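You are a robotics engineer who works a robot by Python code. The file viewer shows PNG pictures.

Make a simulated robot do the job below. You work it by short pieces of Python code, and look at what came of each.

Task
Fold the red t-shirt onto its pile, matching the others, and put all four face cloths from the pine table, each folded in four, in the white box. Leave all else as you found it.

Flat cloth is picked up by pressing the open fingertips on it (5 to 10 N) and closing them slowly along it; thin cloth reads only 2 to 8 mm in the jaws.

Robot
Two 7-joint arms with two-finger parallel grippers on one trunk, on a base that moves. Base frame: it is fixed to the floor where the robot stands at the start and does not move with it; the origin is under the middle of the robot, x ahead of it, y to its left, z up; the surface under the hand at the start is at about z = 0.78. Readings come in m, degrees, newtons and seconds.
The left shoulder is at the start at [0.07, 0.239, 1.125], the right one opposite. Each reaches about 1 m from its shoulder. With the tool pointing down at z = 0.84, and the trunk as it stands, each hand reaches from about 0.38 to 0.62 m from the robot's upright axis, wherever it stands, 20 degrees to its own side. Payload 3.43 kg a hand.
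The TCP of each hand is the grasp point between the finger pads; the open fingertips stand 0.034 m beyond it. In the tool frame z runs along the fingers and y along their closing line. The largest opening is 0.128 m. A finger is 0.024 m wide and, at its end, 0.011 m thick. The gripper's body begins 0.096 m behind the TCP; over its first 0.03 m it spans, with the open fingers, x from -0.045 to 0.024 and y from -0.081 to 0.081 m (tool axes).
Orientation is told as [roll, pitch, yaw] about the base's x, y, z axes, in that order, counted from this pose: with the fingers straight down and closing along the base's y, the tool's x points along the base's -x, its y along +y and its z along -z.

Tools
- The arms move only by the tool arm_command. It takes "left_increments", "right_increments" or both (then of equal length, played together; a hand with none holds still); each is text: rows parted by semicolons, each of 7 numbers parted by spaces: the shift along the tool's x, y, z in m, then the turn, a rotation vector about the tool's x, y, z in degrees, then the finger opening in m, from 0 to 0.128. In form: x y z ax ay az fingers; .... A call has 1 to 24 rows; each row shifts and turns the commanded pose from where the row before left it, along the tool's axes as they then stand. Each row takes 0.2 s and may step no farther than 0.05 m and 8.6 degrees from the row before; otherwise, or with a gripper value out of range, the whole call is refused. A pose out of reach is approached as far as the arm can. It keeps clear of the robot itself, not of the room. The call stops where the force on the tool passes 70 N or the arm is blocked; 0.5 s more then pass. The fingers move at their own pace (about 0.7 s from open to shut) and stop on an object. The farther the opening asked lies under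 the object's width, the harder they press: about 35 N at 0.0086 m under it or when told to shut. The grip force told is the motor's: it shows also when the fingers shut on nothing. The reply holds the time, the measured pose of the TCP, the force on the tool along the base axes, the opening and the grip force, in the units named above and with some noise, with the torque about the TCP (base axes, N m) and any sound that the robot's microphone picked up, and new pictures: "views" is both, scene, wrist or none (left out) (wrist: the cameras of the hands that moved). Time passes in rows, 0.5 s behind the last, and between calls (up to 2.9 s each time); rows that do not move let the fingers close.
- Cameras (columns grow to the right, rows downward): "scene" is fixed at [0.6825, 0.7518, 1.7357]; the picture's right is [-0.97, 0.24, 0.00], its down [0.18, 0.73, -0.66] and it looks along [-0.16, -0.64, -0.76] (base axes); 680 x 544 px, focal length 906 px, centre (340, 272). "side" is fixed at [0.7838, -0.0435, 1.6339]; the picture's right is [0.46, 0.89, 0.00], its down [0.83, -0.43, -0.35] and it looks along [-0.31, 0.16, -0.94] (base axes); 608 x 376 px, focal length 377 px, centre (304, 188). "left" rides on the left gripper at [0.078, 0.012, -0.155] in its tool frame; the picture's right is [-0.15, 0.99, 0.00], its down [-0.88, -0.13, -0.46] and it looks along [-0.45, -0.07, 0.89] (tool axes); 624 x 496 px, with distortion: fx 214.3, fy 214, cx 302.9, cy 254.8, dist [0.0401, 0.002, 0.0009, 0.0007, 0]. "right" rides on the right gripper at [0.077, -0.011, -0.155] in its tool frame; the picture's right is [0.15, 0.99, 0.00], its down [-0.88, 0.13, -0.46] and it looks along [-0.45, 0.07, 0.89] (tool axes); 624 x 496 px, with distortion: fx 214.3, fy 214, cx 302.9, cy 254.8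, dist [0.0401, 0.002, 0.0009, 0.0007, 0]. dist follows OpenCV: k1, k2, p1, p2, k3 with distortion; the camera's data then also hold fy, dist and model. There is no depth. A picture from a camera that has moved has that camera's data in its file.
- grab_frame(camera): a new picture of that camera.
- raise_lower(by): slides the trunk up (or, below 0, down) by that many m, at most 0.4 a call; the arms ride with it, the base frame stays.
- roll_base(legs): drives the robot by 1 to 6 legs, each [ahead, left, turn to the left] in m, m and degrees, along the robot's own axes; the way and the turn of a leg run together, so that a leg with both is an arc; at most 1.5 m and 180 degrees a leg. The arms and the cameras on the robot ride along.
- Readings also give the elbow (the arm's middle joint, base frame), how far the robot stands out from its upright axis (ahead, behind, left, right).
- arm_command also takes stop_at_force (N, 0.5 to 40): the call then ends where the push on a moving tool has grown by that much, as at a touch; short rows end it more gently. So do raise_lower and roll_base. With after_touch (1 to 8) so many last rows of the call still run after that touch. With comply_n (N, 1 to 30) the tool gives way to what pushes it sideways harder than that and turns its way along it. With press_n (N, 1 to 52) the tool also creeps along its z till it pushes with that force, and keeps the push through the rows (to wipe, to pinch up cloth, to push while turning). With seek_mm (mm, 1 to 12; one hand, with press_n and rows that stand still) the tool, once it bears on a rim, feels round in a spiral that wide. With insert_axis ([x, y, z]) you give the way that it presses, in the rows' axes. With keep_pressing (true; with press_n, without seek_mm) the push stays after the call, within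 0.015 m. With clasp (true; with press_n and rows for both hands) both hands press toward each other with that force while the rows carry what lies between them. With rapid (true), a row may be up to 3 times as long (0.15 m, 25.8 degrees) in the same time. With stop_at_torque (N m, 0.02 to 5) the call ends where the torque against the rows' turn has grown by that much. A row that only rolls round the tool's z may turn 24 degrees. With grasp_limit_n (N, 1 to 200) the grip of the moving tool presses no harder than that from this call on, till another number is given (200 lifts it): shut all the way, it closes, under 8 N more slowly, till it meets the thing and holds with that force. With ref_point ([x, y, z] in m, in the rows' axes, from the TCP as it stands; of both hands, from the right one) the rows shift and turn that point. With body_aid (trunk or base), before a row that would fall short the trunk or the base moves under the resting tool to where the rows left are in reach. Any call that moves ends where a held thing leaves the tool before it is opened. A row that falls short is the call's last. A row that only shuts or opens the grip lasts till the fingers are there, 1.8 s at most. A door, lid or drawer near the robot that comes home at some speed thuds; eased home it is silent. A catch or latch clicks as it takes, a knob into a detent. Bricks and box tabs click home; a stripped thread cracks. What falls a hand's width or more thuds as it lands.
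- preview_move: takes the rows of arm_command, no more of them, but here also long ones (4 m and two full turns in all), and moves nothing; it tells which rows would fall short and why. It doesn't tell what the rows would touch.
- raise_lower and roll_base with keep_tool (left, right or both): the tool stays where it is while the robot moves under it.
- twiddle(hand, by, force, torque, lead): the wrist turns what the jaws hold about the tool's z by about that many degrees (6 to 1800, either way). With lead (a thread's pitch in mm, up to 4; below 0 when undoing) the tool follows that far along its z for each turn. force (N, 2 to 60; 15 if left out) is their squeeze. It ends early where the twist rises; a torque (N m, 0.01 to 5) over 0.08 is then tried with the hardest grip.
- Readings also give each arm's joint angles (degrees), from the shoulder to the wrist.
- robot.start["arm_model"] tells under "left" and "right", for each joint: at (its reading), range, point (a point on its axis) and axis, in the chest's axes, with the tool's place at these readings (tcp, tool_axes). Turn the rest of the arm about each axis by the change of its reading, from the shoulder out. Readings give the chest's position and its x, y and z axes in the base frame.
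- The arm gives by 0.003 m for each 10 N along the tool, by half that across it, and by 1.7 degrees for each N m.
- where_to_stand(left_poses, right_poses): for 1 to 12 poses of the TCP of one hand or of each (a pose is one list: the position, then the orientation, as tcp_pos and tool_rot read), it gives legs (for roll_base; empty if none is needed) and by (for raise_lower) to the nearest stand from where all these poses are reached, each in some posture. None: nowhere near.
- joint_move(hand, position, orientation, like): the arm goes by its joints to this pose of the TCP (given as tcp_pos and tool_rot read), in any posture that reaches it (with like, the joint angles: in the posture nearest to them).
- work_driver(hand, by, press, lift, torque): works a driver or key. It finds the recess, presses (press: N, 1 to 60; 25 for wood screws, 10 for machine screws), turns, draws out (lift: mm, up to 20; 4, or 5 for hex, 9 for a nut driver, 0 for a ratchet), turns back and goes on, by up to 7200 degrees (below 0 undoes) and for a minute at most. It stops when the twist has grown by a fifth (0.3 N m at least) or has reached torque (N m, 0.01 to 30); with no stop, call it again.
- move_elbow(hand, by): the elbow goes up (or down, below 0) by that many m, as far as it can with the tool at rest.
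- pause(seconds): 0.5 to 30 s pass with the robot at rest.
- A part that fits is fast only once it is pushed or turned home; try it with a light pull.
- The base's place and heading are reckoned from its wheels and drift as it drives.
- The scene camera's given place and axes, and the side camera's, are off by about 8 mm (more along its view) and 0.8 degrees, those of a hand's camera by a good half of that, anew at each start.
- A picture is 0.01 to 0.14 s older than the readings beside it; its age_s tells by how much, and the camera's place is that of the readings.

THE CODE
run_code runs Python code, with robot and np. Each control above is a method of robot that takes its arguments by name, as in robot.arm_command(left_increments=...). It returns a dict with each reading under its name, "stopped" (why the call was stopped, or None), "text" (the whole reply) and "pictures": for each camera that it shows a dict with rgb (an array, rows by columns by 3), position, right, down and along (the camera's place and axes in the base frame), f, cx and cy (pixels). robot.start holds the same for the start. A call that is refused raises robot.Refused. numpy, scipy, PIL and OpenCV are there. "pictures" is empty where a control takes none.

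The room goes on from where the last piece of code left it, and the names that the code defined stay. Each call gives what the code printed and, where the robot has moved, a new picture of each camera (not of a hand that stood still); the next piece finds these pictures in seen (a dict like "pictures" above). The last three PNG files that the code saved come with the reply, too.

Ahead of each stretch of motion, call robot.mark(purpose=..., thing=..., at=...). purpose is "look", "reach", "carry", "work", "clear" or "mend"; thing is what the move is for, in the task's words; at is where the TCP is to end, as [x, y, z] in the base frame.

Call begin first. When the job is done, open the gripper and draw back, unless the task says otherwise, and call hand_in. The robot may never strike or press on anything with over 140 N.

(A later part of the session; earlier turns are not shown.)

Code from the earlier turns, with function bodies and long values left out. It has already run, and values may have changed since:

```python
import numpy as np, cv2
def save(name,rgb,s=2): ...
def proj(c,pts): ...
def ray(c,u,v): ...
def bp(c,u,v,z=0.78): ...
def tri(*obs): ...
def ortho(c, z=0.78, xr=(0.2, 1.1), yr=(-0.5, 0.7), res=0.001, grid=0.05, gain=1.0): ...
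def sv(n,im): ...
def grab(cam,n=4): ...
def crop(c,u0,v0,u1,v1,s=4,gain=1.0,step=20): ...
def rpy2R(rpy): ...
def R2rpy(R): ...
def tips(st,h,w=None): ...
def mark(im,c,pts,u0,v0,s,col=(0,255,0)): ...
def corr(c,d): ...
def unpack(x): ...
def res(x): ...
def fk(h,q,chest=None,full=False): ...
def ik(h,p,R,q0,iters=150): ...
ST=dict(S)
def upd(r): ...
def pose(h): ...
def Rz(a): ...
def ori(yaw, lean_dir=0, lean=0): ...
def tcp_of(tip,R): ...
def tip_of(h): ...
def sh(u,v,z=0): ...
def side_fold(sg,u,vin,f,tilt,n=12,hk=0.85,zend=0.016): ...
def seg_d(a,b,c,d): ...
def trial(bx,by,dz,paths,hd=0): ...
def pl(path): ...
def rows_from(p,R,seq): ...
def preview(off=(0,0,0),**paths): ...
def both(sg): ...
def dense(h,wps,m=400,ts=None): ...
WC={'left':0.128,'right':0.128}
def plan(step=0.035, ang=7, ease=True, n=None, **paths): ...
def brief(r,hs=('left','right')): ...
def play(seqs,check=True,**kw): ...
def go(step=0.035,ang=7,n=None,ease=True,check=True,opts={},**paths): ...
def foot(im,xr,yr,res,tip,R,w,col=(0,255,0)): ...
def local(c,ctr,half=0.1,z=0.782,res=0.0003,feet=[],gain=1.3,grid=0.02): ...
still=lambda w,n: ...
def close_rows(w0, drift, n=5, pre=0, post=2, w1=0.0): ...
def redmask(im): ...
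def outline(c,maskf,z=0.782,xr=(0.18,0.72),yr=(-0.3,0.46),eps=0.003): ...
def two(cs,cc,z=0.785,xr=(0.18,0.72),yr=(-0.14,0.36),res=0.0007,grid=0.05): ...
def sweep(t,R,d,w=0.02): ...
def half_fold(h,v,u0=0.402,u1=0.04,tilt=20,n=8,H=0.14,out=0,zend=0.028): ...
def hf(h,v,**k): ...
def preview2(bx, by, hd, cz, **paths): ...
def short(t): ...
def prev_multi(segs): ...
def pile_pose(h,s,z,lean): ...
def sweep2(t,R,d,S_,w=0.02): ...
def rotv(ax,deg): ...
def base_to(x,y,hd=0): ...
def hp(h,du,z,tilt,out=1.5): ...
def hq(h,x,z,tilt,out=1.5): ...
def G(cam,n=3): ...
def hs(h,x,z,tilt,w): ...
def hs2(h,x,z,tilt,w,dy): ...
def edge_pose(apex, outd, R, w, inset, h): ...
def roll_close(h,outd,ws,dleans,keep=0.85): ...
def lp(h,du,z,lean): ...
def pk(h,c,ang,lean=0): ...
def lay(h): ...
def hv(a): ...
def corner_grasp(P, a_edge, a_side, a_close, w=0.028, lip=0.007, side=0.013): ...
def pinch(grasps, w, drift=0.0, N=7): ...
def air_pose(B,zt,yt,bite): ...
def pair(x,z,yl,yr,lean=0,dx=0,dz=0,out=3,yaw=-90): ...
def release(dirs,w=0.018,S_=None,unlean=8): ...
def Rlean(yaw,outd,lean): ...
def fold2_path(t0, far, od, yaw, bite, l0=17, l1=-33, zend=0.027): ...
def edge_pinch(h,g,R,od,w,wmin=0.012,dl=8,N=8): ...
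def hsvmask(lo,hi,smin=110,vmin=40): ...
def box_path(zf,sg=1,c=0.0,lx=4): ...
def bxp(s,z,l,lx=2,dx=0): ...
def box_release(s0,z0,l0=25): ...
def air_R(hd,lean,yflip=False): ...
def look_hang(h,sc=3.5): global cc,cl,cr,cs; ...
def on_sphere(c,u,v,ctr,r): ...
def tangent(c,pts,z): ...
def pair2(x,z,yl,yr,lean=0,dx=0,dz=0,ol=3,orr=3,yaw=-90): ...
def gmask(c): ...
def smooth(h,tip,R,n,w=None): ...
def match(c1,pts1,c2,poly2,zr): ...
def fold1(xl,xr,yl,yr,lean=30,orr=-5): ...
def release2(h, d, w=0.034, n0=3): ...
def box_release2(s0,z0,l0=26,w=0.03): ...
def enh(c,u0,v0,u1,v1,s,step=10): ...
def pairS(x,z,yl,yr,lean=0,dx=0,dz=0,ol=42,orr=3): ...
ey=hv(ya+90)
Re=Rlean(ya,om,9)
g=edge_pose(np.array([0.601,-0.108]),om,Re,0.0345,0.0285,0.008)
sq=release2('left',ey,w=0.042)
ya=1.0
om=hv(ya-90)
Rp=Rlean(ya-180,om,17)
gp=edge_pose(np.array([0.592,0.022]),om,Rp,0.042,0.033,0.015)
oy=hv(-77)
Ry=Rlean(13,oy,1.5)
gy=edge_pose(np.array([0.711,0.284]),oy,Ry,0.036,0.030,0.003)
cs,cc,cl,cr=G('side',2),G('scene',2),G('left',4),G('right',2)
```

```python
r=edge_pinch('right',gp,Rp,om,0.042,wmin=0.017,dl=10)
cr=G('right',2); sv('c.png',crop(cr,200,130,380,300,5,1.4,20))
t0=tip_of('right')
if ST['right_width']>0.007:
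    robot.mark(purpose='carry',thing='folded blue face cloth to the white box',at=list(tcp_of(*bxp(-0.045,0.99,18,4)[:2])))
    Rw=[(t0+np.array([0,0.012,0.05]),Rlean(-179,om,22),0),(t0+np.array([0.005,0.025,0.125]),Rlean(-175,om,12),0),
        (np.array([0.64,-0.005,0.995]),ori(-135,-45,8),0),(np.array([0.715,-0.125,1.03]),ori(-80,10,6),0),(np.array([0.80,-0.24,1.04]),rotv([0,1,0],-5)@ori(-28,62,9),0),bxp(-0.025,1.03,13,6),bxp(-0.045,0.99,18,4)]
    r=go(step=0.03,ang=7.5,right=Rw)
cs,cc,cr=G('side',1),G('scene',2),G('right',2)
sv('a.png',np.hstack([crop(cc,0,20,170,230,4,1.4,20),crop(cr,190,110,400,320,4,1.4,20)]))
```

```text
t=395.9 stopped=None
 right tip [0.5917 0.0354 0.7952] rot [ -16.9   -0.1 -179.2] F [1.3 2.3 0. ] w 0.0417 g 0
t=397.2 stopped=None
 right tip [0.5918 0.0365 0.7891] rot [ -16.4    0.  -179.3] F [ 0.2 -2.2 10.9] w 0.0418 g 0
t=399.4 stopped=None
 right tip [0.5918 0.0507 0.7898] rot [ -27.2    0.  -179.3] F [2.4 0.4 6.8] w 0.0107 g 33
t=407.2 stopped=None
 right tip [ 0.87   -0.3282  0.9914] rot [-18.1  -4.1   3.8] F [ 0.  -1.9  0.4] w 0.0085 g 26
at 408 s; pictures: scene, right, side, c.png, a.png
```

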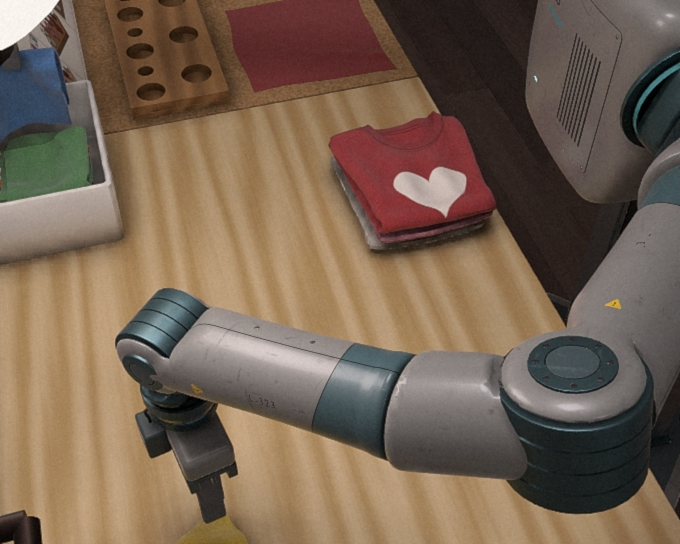

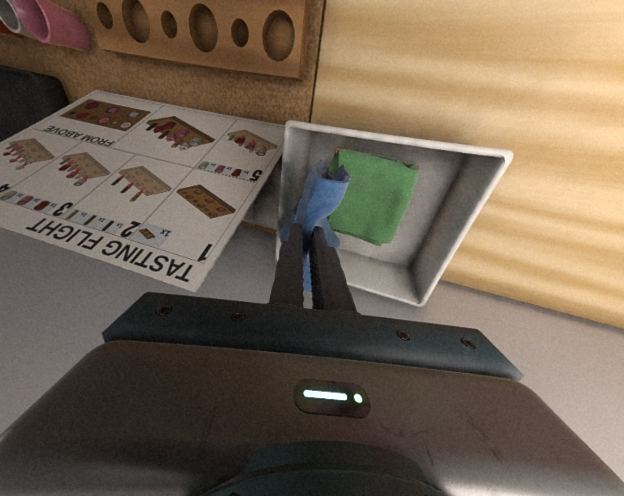

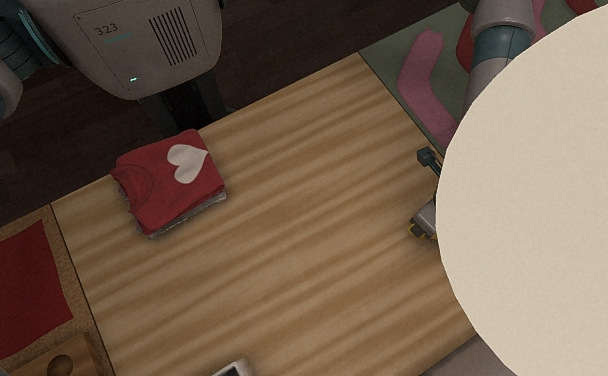

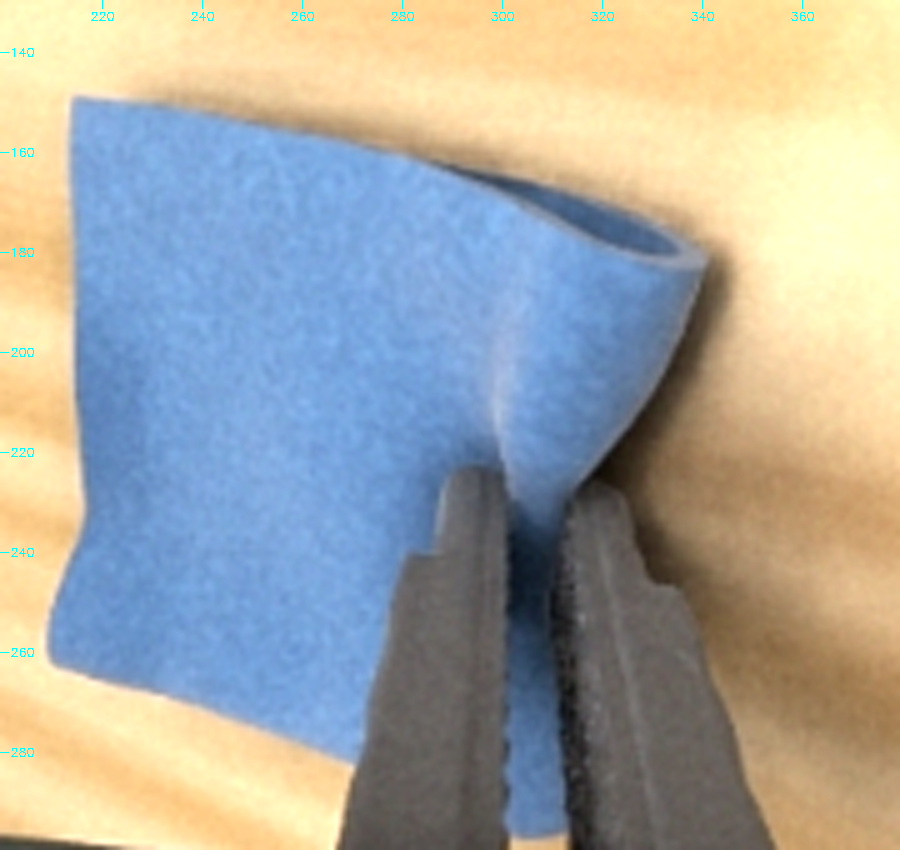

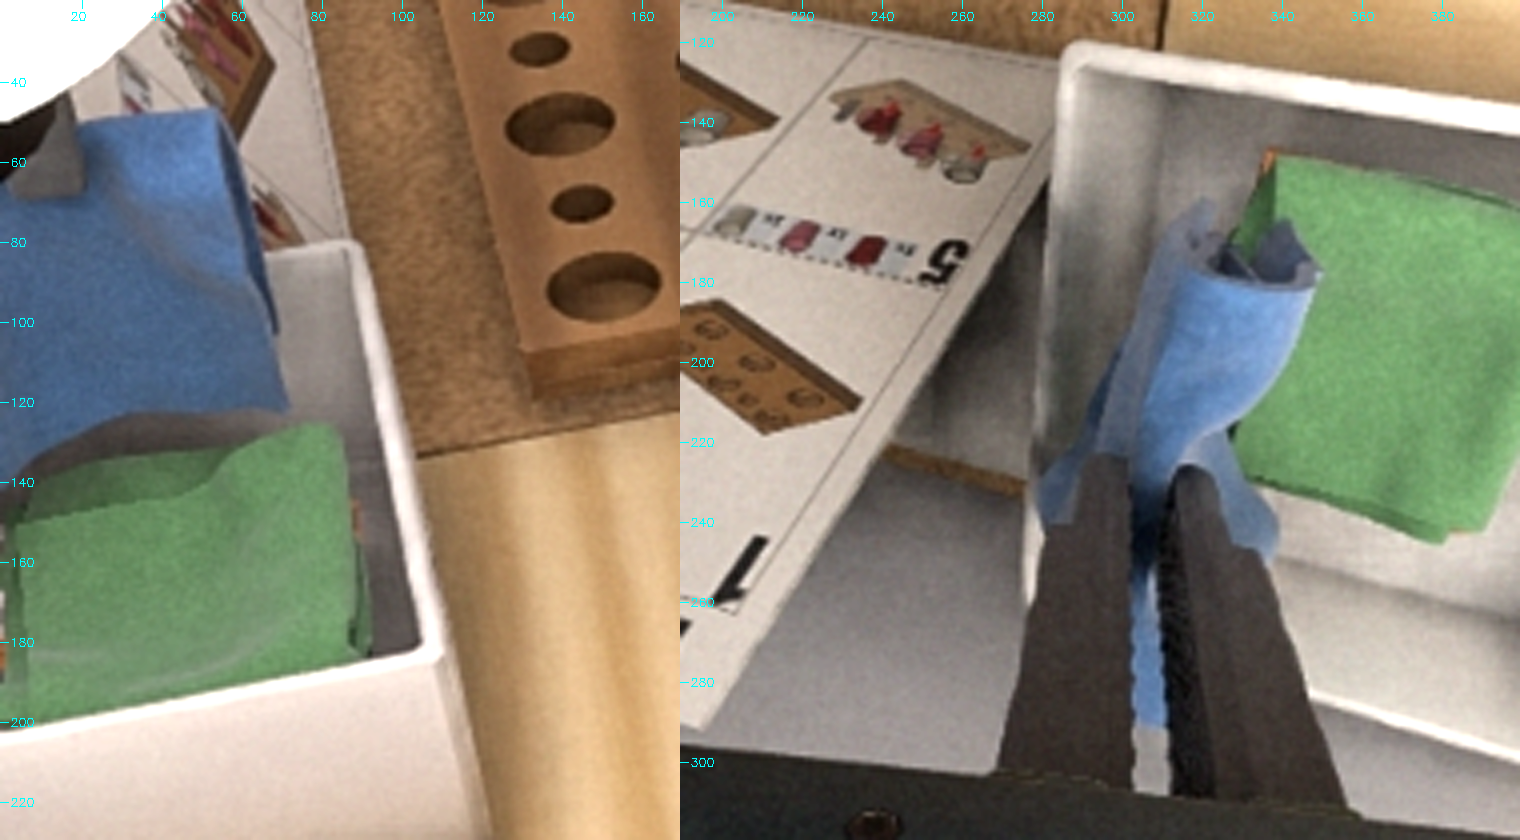

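```python
print(tri((cc,71.5,122),(cr,341,165)),tri((cc,3,139),(cr,337,246)),tri((cc,68.5,102),(cr,321,159.5)))
for z in(0.87,0.885): print(bp(cr,280,238,z))
print('rim',bp(cr,288,128,0.877),bp(cr,279,250,0.877))
```

```text
(array([ 0.8156, -0.3271,  0.8739]), [0.0008010202826617856, 0.0008010202826616889]) (array([ 0.914 , -0.2985,  0.8887]), [0.006738389227827027, 0.006738389227827142]) (array([ 0.8138, -0.3504,  0.892 ]), [0.00022300799161969413, 0.00022300799161984779])
[ 0.9497 -0.3956  0.87  ]
[ 0.9411 -0.3903  0.885 ]
rim [ 0.7901 -0.4041  0.877 ] [ 0.9687 -0.3917  0.877 ]
at 408 s; pictures: none, as the robot has not moved
```

```python
W=[bxp(-0.056,0.970,20,3,-0.003),bxp(-0.040,0.953,22,2,-0.003),bxp(-0.012,0.931,23,2,-0.003),bxp(0.019,0.902,24,2,-0.003),bxp(0.043,0.875,25,2,-0.003),bxp(0.056,0.857,26,2,-0.003)]
r=go(step=0.016,right=W)
cr=G('right',2); sv('c.png',crop(cr,170,110,400,320,4,1.4,20))
E=[(-0.003,0.002,26),(-0.005,0.004,26),(-0.004,0.007,26),(0.0,0.013,25),(0.007,0.025,22),(0.014,0.045,18),(0.017,0.07,14),(0.018,0.09,11)]
sq=[]
for a,b,l in E:
    t,R,_=bxp(0.056+a,0.857+b,l,2,-0.003); sq.append((tcp_of(t,R),R,0.03))
if abs(ST['right_force'][2])<4:
    robot.mark(purpose='clear',thing='blue face cloth',at=list(sq[-1][0]))
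    r=play({'right':sq})
cs,cc,cr=G('side',1),G('scene',4),G('right',4)
sv('a.png',np.hstack([crop(cc,0,60,170,270,4,1.4,20),crop(cr,170,80,380,290,4,1.4,20)]))
sv('b.png',np.hstack([ortho(cr,0.86,(0.76,0.97),(-0.43,-0.17),0.0003,0.02,1.4),ortho(cc,0.86,(0.76,0.97),(-0.43,-0.17),0.0003,0.02,1.4)]))
```

```text
t=411.8 stopped=None
 right tip [ 0.8593 -0.2277  0.8562] rot [-26.4  -2.3   4. ] F [-0.3 -3.1  0.3] w 0.0085 g 25
t=414.0 stopped=None
 right tip [ 0.8582 -0.2092  0.9463] rot [-11.2  -1.9   3.9] F [ 0.3 -1.4 -0.4] w 0.0295 g 0
at 414 s; pictures: scene, right, side, c.png, a.png, b.png
```

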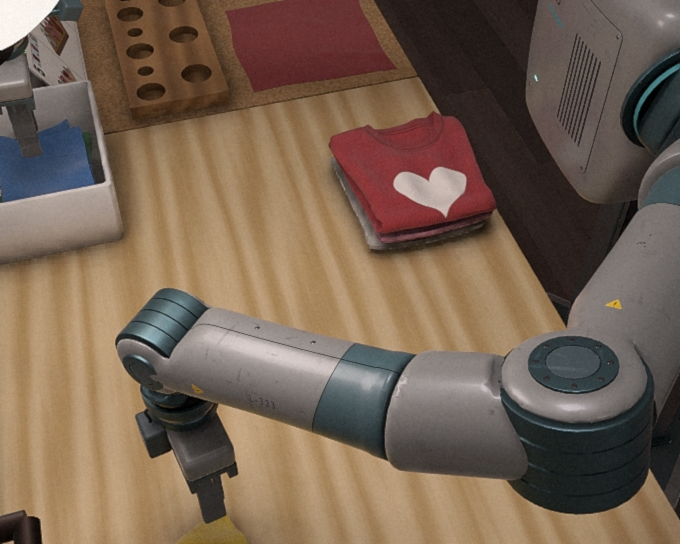

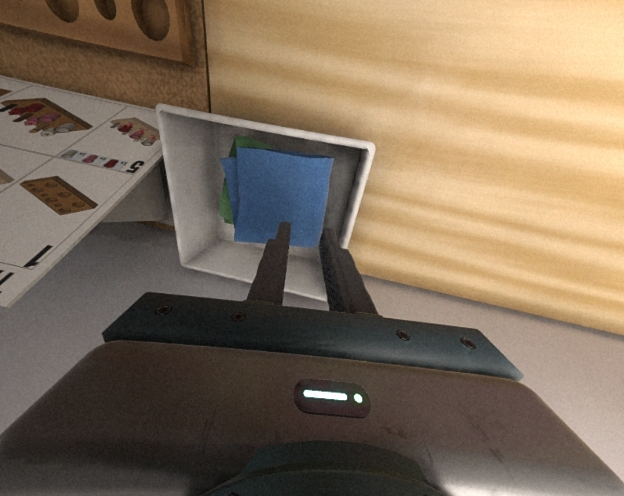

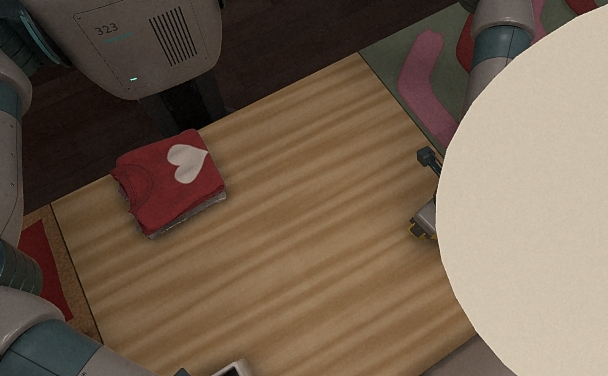

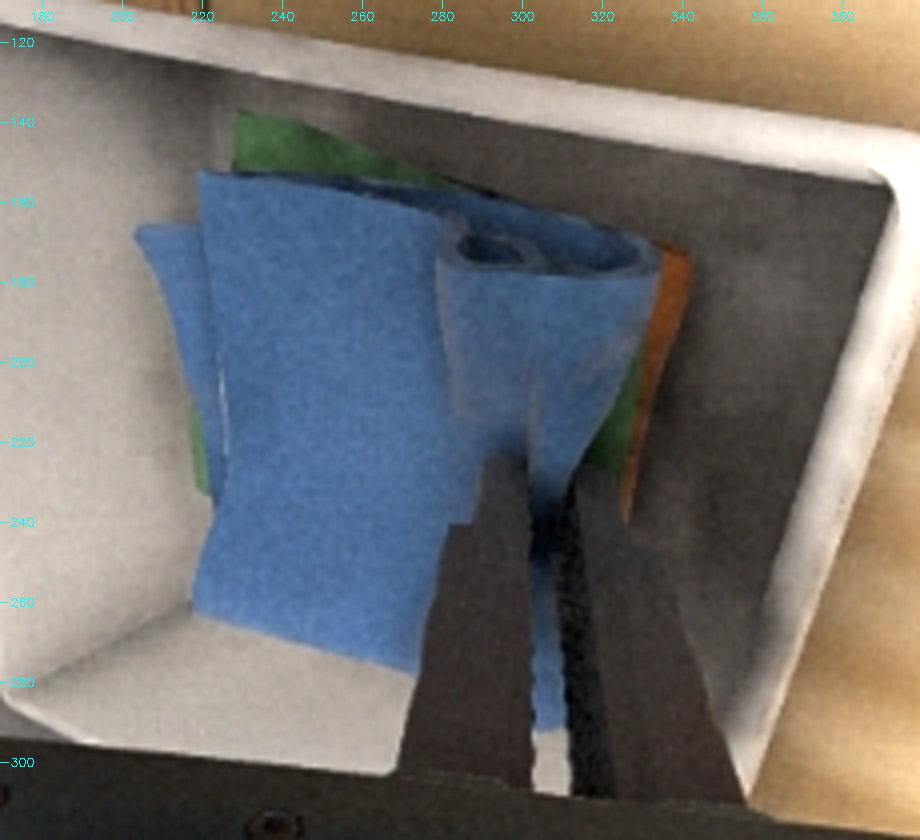

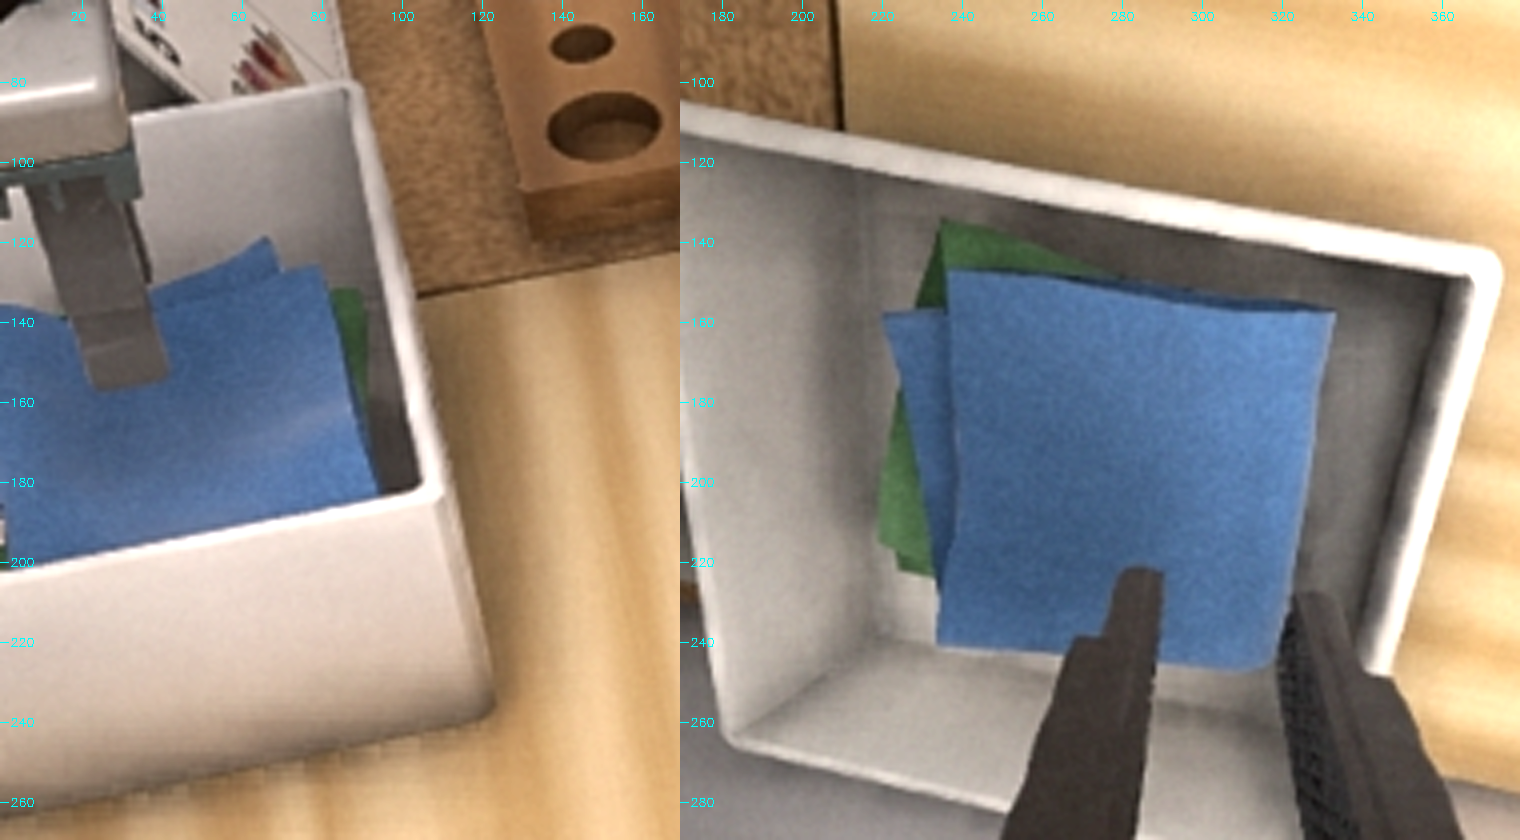

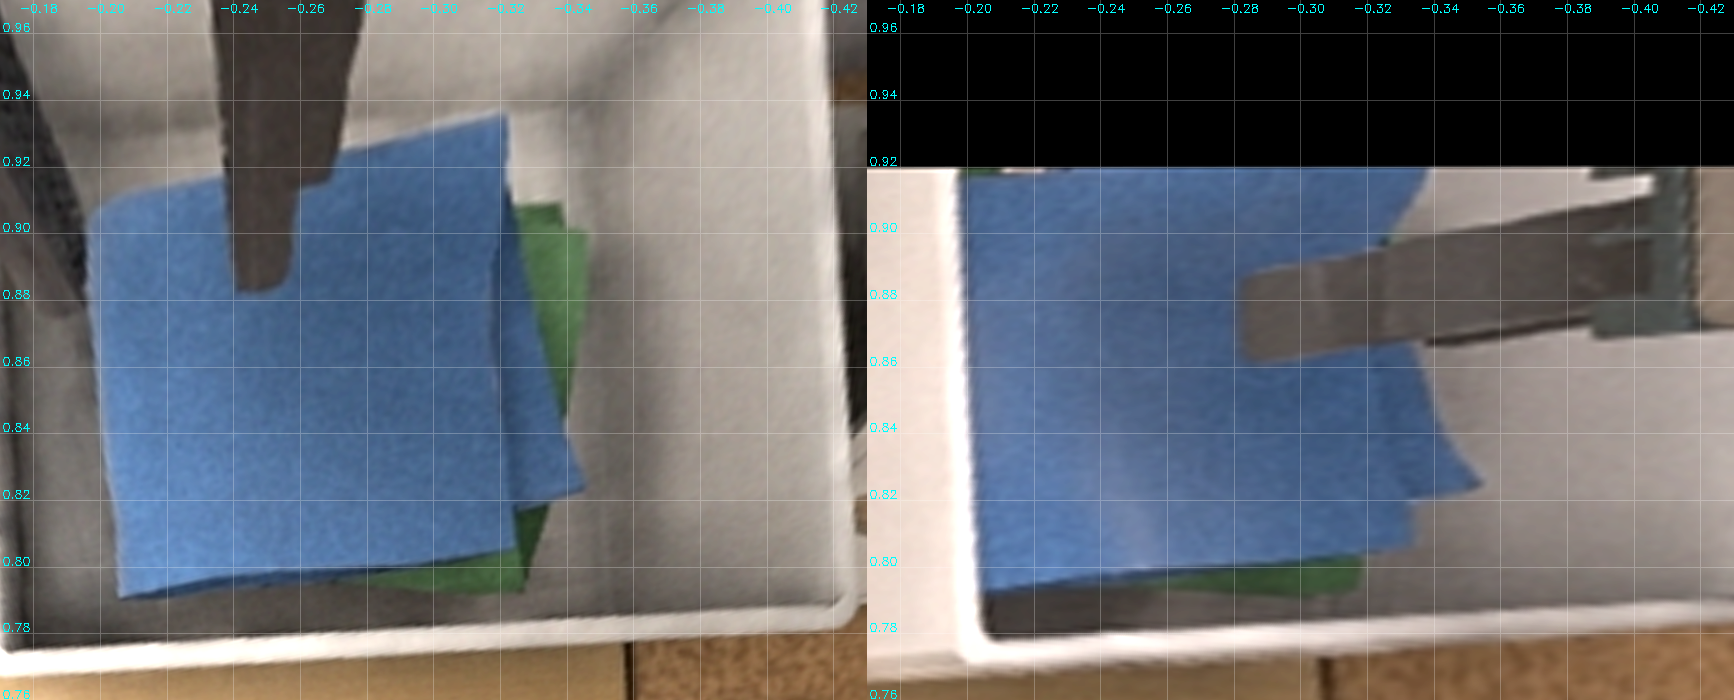

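```python
print(ST['clock'],tip_of('right'),tip_of('left'),ST['right_width'],ST['left_width'])
cc,cr=G('scene',8),G('right',8)
sv('a.png',enh(cr,205,125,345,260,7)); sv('b.png',enh(cc,0,108,108,206,9))
for n,a,b in[('T1 near free',(236.5,147),(79.5,126)),('T2 near free',(220.5,158),(66,118.5)),('green near',(235.5,134.5),(89,132))]:
    print(n,tri((cr,*a),(cc,*b)))
BL1=cr
```

```text
414.0 [ 0.8582 -0.2092  0.9463] [0.7087 0.2923 0.8429] 0.0295 0.0355
T1 near free (array([ 0.8045, -0.3191,  0.8708]), [9.778843134329738e-06, 9.778843134179527e-06])
T2 near free (array([ 0.8216, -0.3378,  0.8729]), [0.0007889963407032254, 0.0007889963407034013])
green near (array([ 0.7944, -0.3327,  0.8463]), [0.0006681848234711876, 0.0006681848234713877])
at 414 s; pictures: a.png, b.png
```

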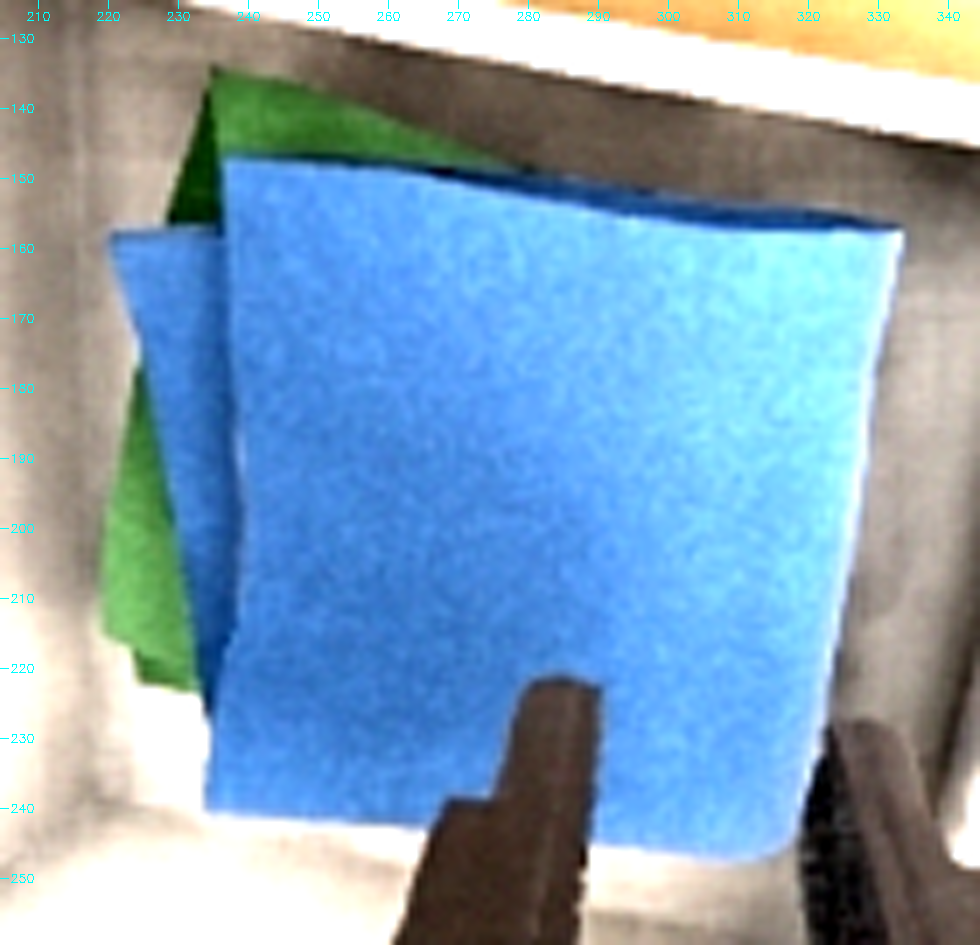

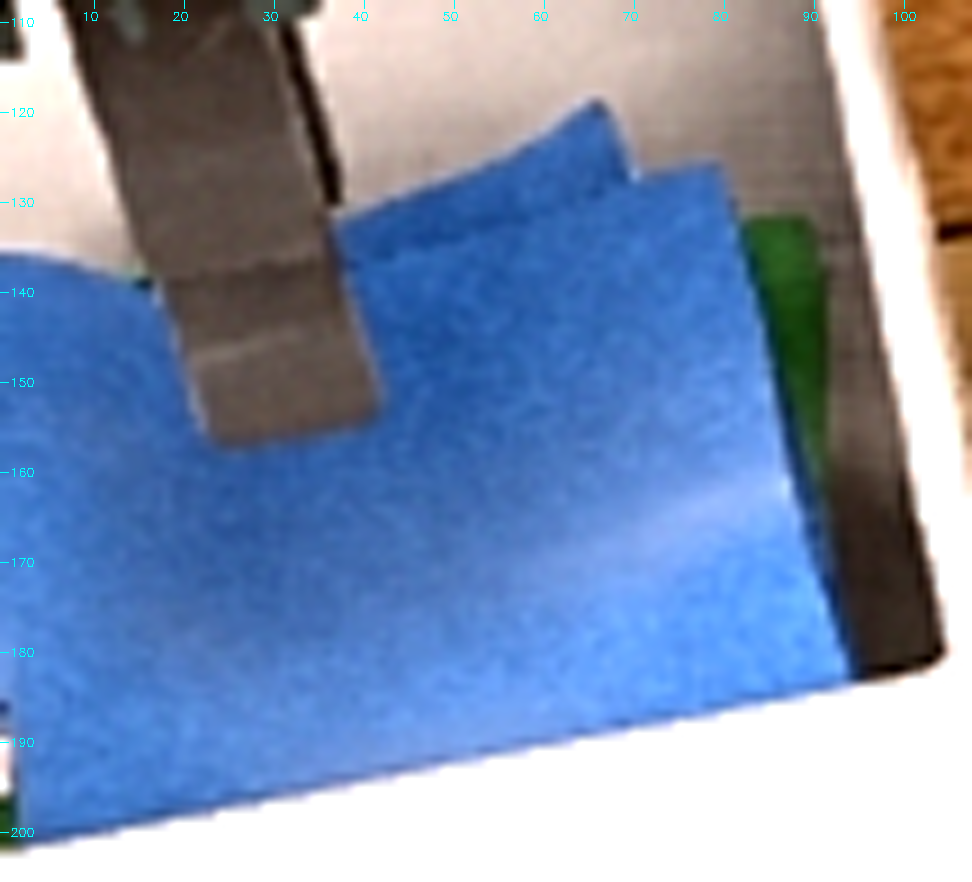

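```python
pc=np.array([0.866,-0.293,0.0]); Rt=ori(-86,180,2)
robot.mark(purpose='work',thing='stack of folded face cloths, pat it down',at=list(tcp_of(pc+[0,0,0.83],Rt)))
WC['right']=0.03
r=go(step=0.03,ang=8,right=[(np.array([0.861,-0.25,0.945]),ori(-45,120,5),0.06),(pc+[0,0,0.925],ori(-78,180,2),0.085),(pc+[0,0,0.893],Rt,0.088)])
sq=[(tcp_of(pc+[0,0,z],Rt),Rt,0.088) for z in np.linspace(0.888,0.815,14)]
r=play({'right':sq},stop_at_force=12)
cc,cr=G('scene',2),G('right',2); sv('a.png',np.hstack([crop(cc,0,60,170,270,4,1.4,20),crop(cr,200,110,410,320,4,1.4,20)]))
```

```text
t=417.3 stopped=None
 right tip [ 0.8657 -0.2931  0.8933] rot [  1.5   0.  -85.8] F [ 0.5 -0.1  0.1] w 0.0886 g 0
t=421.1 stopped=stopped in row 14 (right hand): the force on the tool changed by as much as was asked; the commanded pose now lies on the row's line, as far along as the tool got
 right tip [ 0.8666 -0.2936  0.8306] rot [  2.2   0.  -86.3] F [-0.3 -1.8  8.1] w 0.0874 g 0
at 421 s; pictures: scene, right, side, a.png
```

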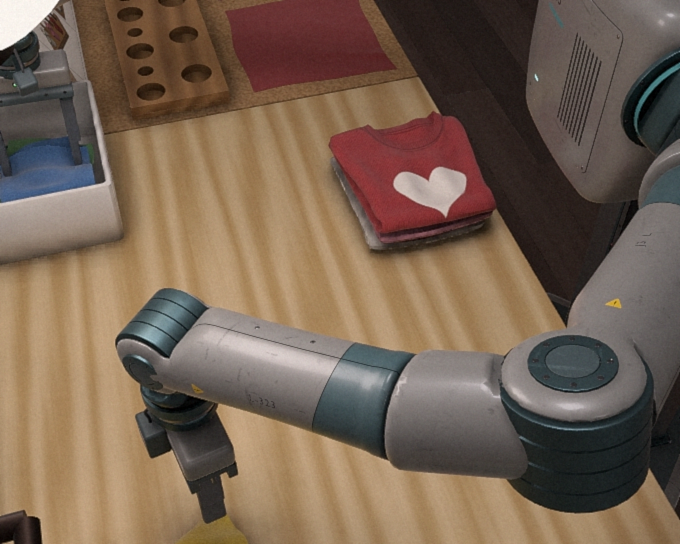

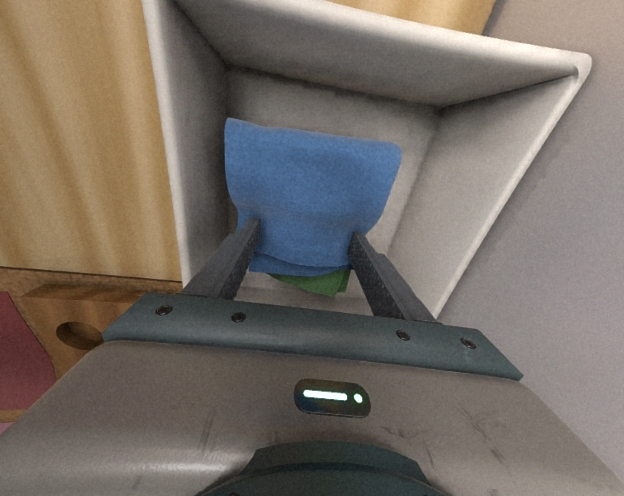

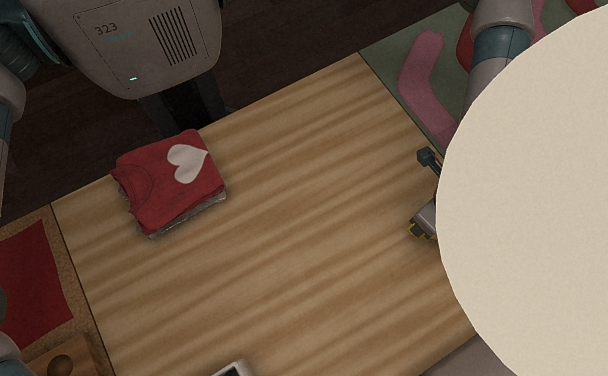

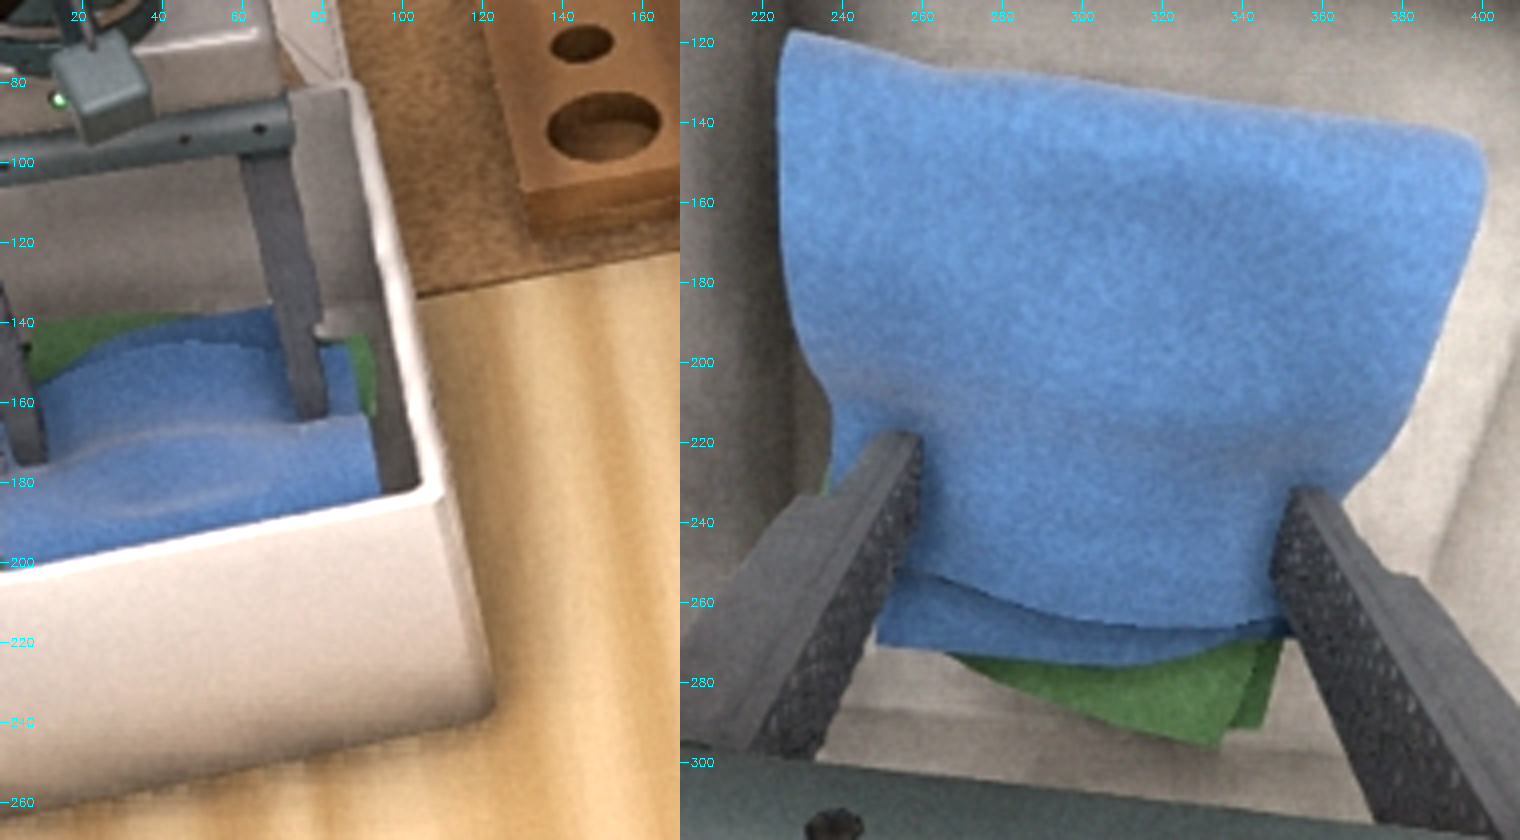

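```python
robot.mark(purpose='clear',thing='stack of folded face cloths',at=list(tcp_of(pc+[-0.012,0.012,0.945],Rt)))
r=go(step=0.022,right=[(pc+[0,0,0.90],Rt,0.088),(pc+[-0.012,0.012,0.945],ori(-86,180,2),0.075)])
cc,cr=G('scene',6),G('right',6)
sv('a.png',np.hstack([enh(cr,230,130,380,280,6),enh(cc,0,106,100,206,9)]))
sv('b.png',np.hstack([ortho(cr,0.86,(0.76,0.97),(-0.43,-0.17),0.0003,0.02,1.4),ortho(cc,0.86,(0.76,0.97),(-0.43,-0.17),0.0003,0.02,1.4)]))
```

```text
t=423.1 stopped=None
 right tip [ 0.8538 -0.2807  0.9413] rot [  2.1  -0.1 -85.9] F [ 0.5  0.  -0.4] w 0.0766 g 0
at 423 s; pictures: scene, right, side, a.png, b.png
```

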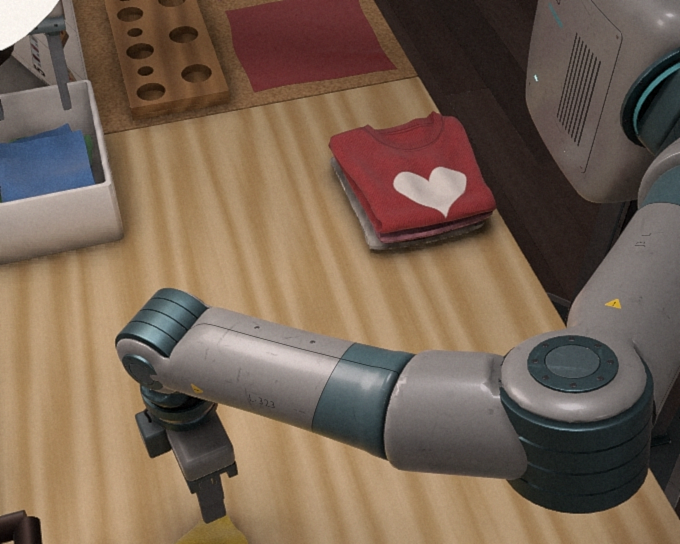

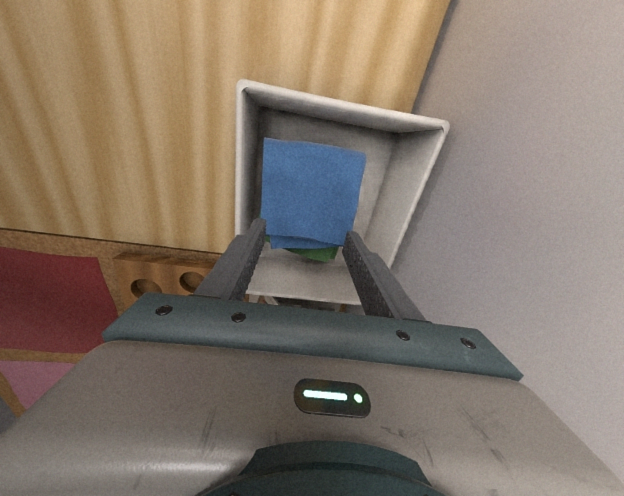

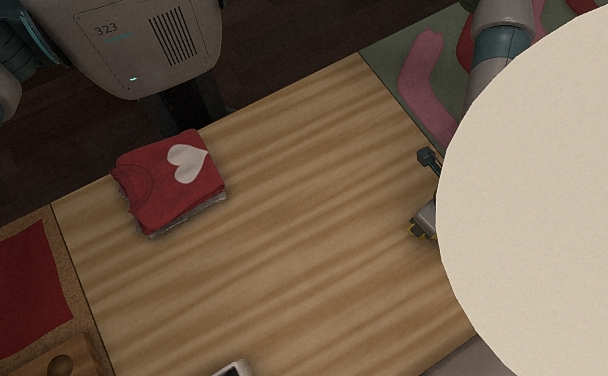

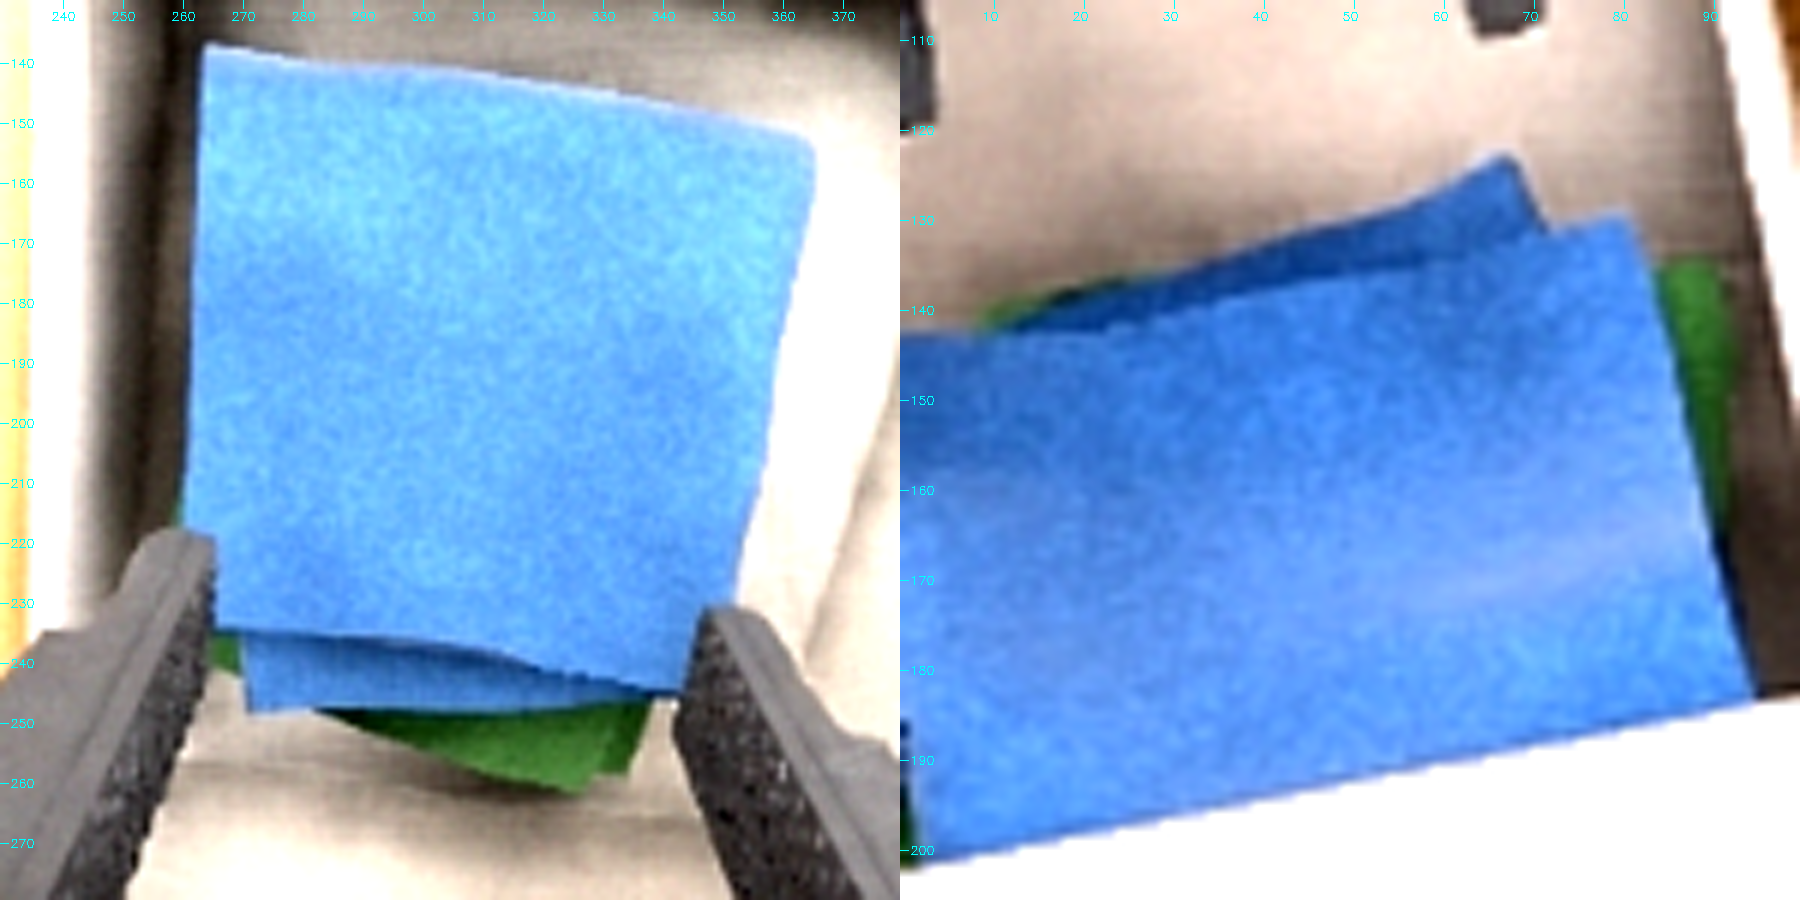

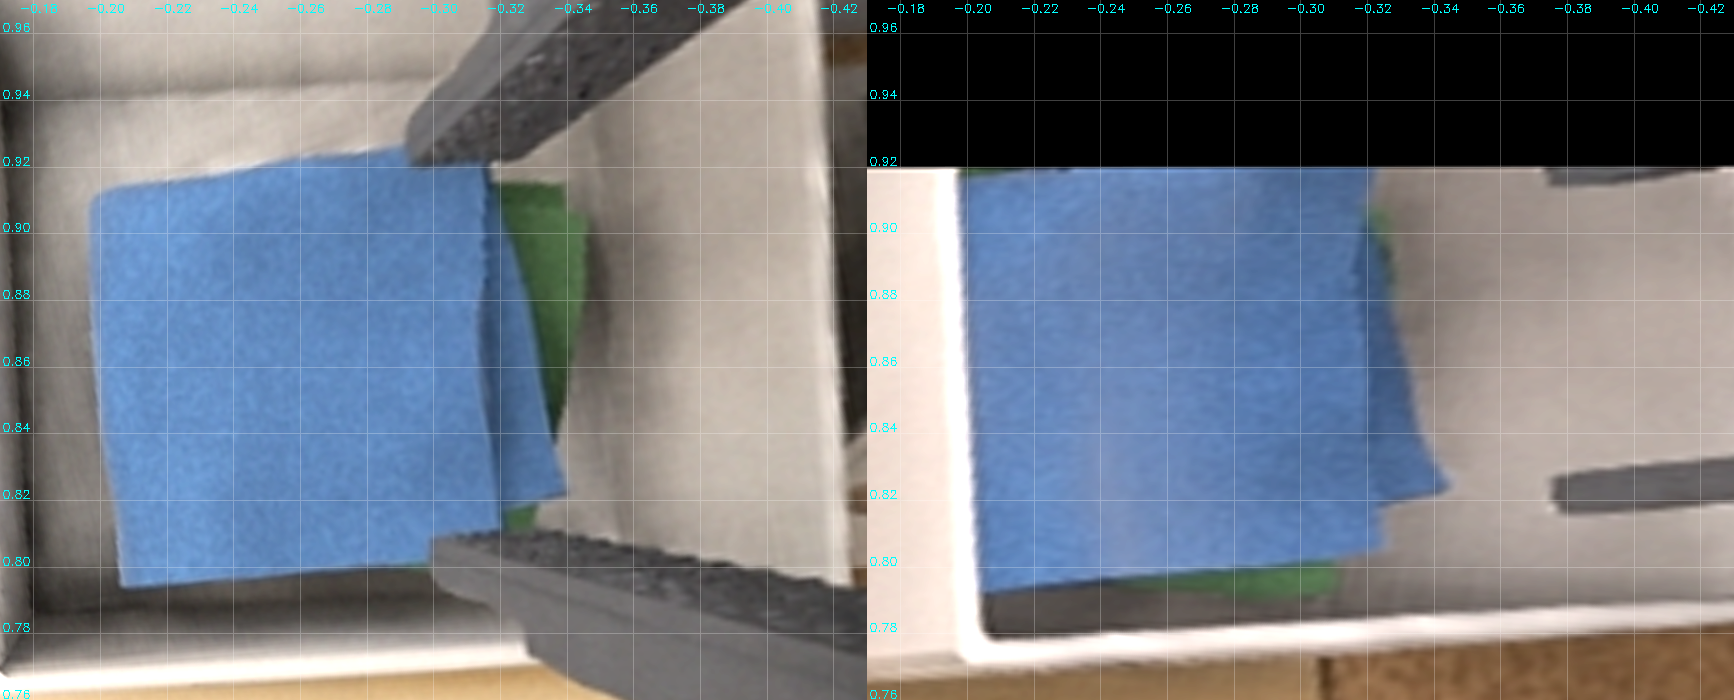

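```python
print(tri((cr,270.5,248),(cc,67,123)))
oy=hv(-73); Ry=Rlean(17,oy,1.5); gy=edge_pose(np.array([0.7075,0.282]),oy,Ry,0.036,0.030,0.003); print(gy)
robot.mark(purpose='reach',thing='yellow face cloth, first corner',at=list(tcp_of(gy,Ry)))
WC['left']=0.036
r=edge_pinch('left',gy,Ry,oy,0.036,wmin=0.008,dl=4)
cs,cc,cl=G('side',1),G('scene',2),G('left',2)
sv('a.png',crop(cl,240,160,400,300,6,1.4,10))
```

```text
(array([ 0.822 , -0.3366,  0.8659]), [0.0006146167482385034, 0.0006146167482384919])
[0.704  0.2935 0.7825]
t=424.4 stopped=None
 left tip [0.7037 0.2935 0.7886] rot [ 1.5  0.  17. ] F [ 0.  -0.4  0.1] w 0.0355 g 0
t=425.6 stopped=None
 left tip [0.7038 0.2935 0.7833] rot [ 1.4  0.  17. ] F [-1.9 -0.7  9.3] w 0.0354 g 0
t=428.4 stopped=None
 left tip [0.7011 0.3043 0.7832] rot [ 5.5 -0.1 16.9] F [ 1.2 -2.   8.1] w 0.0044 g 35
at 428 s; pictures: scene, left, side, a.png
```

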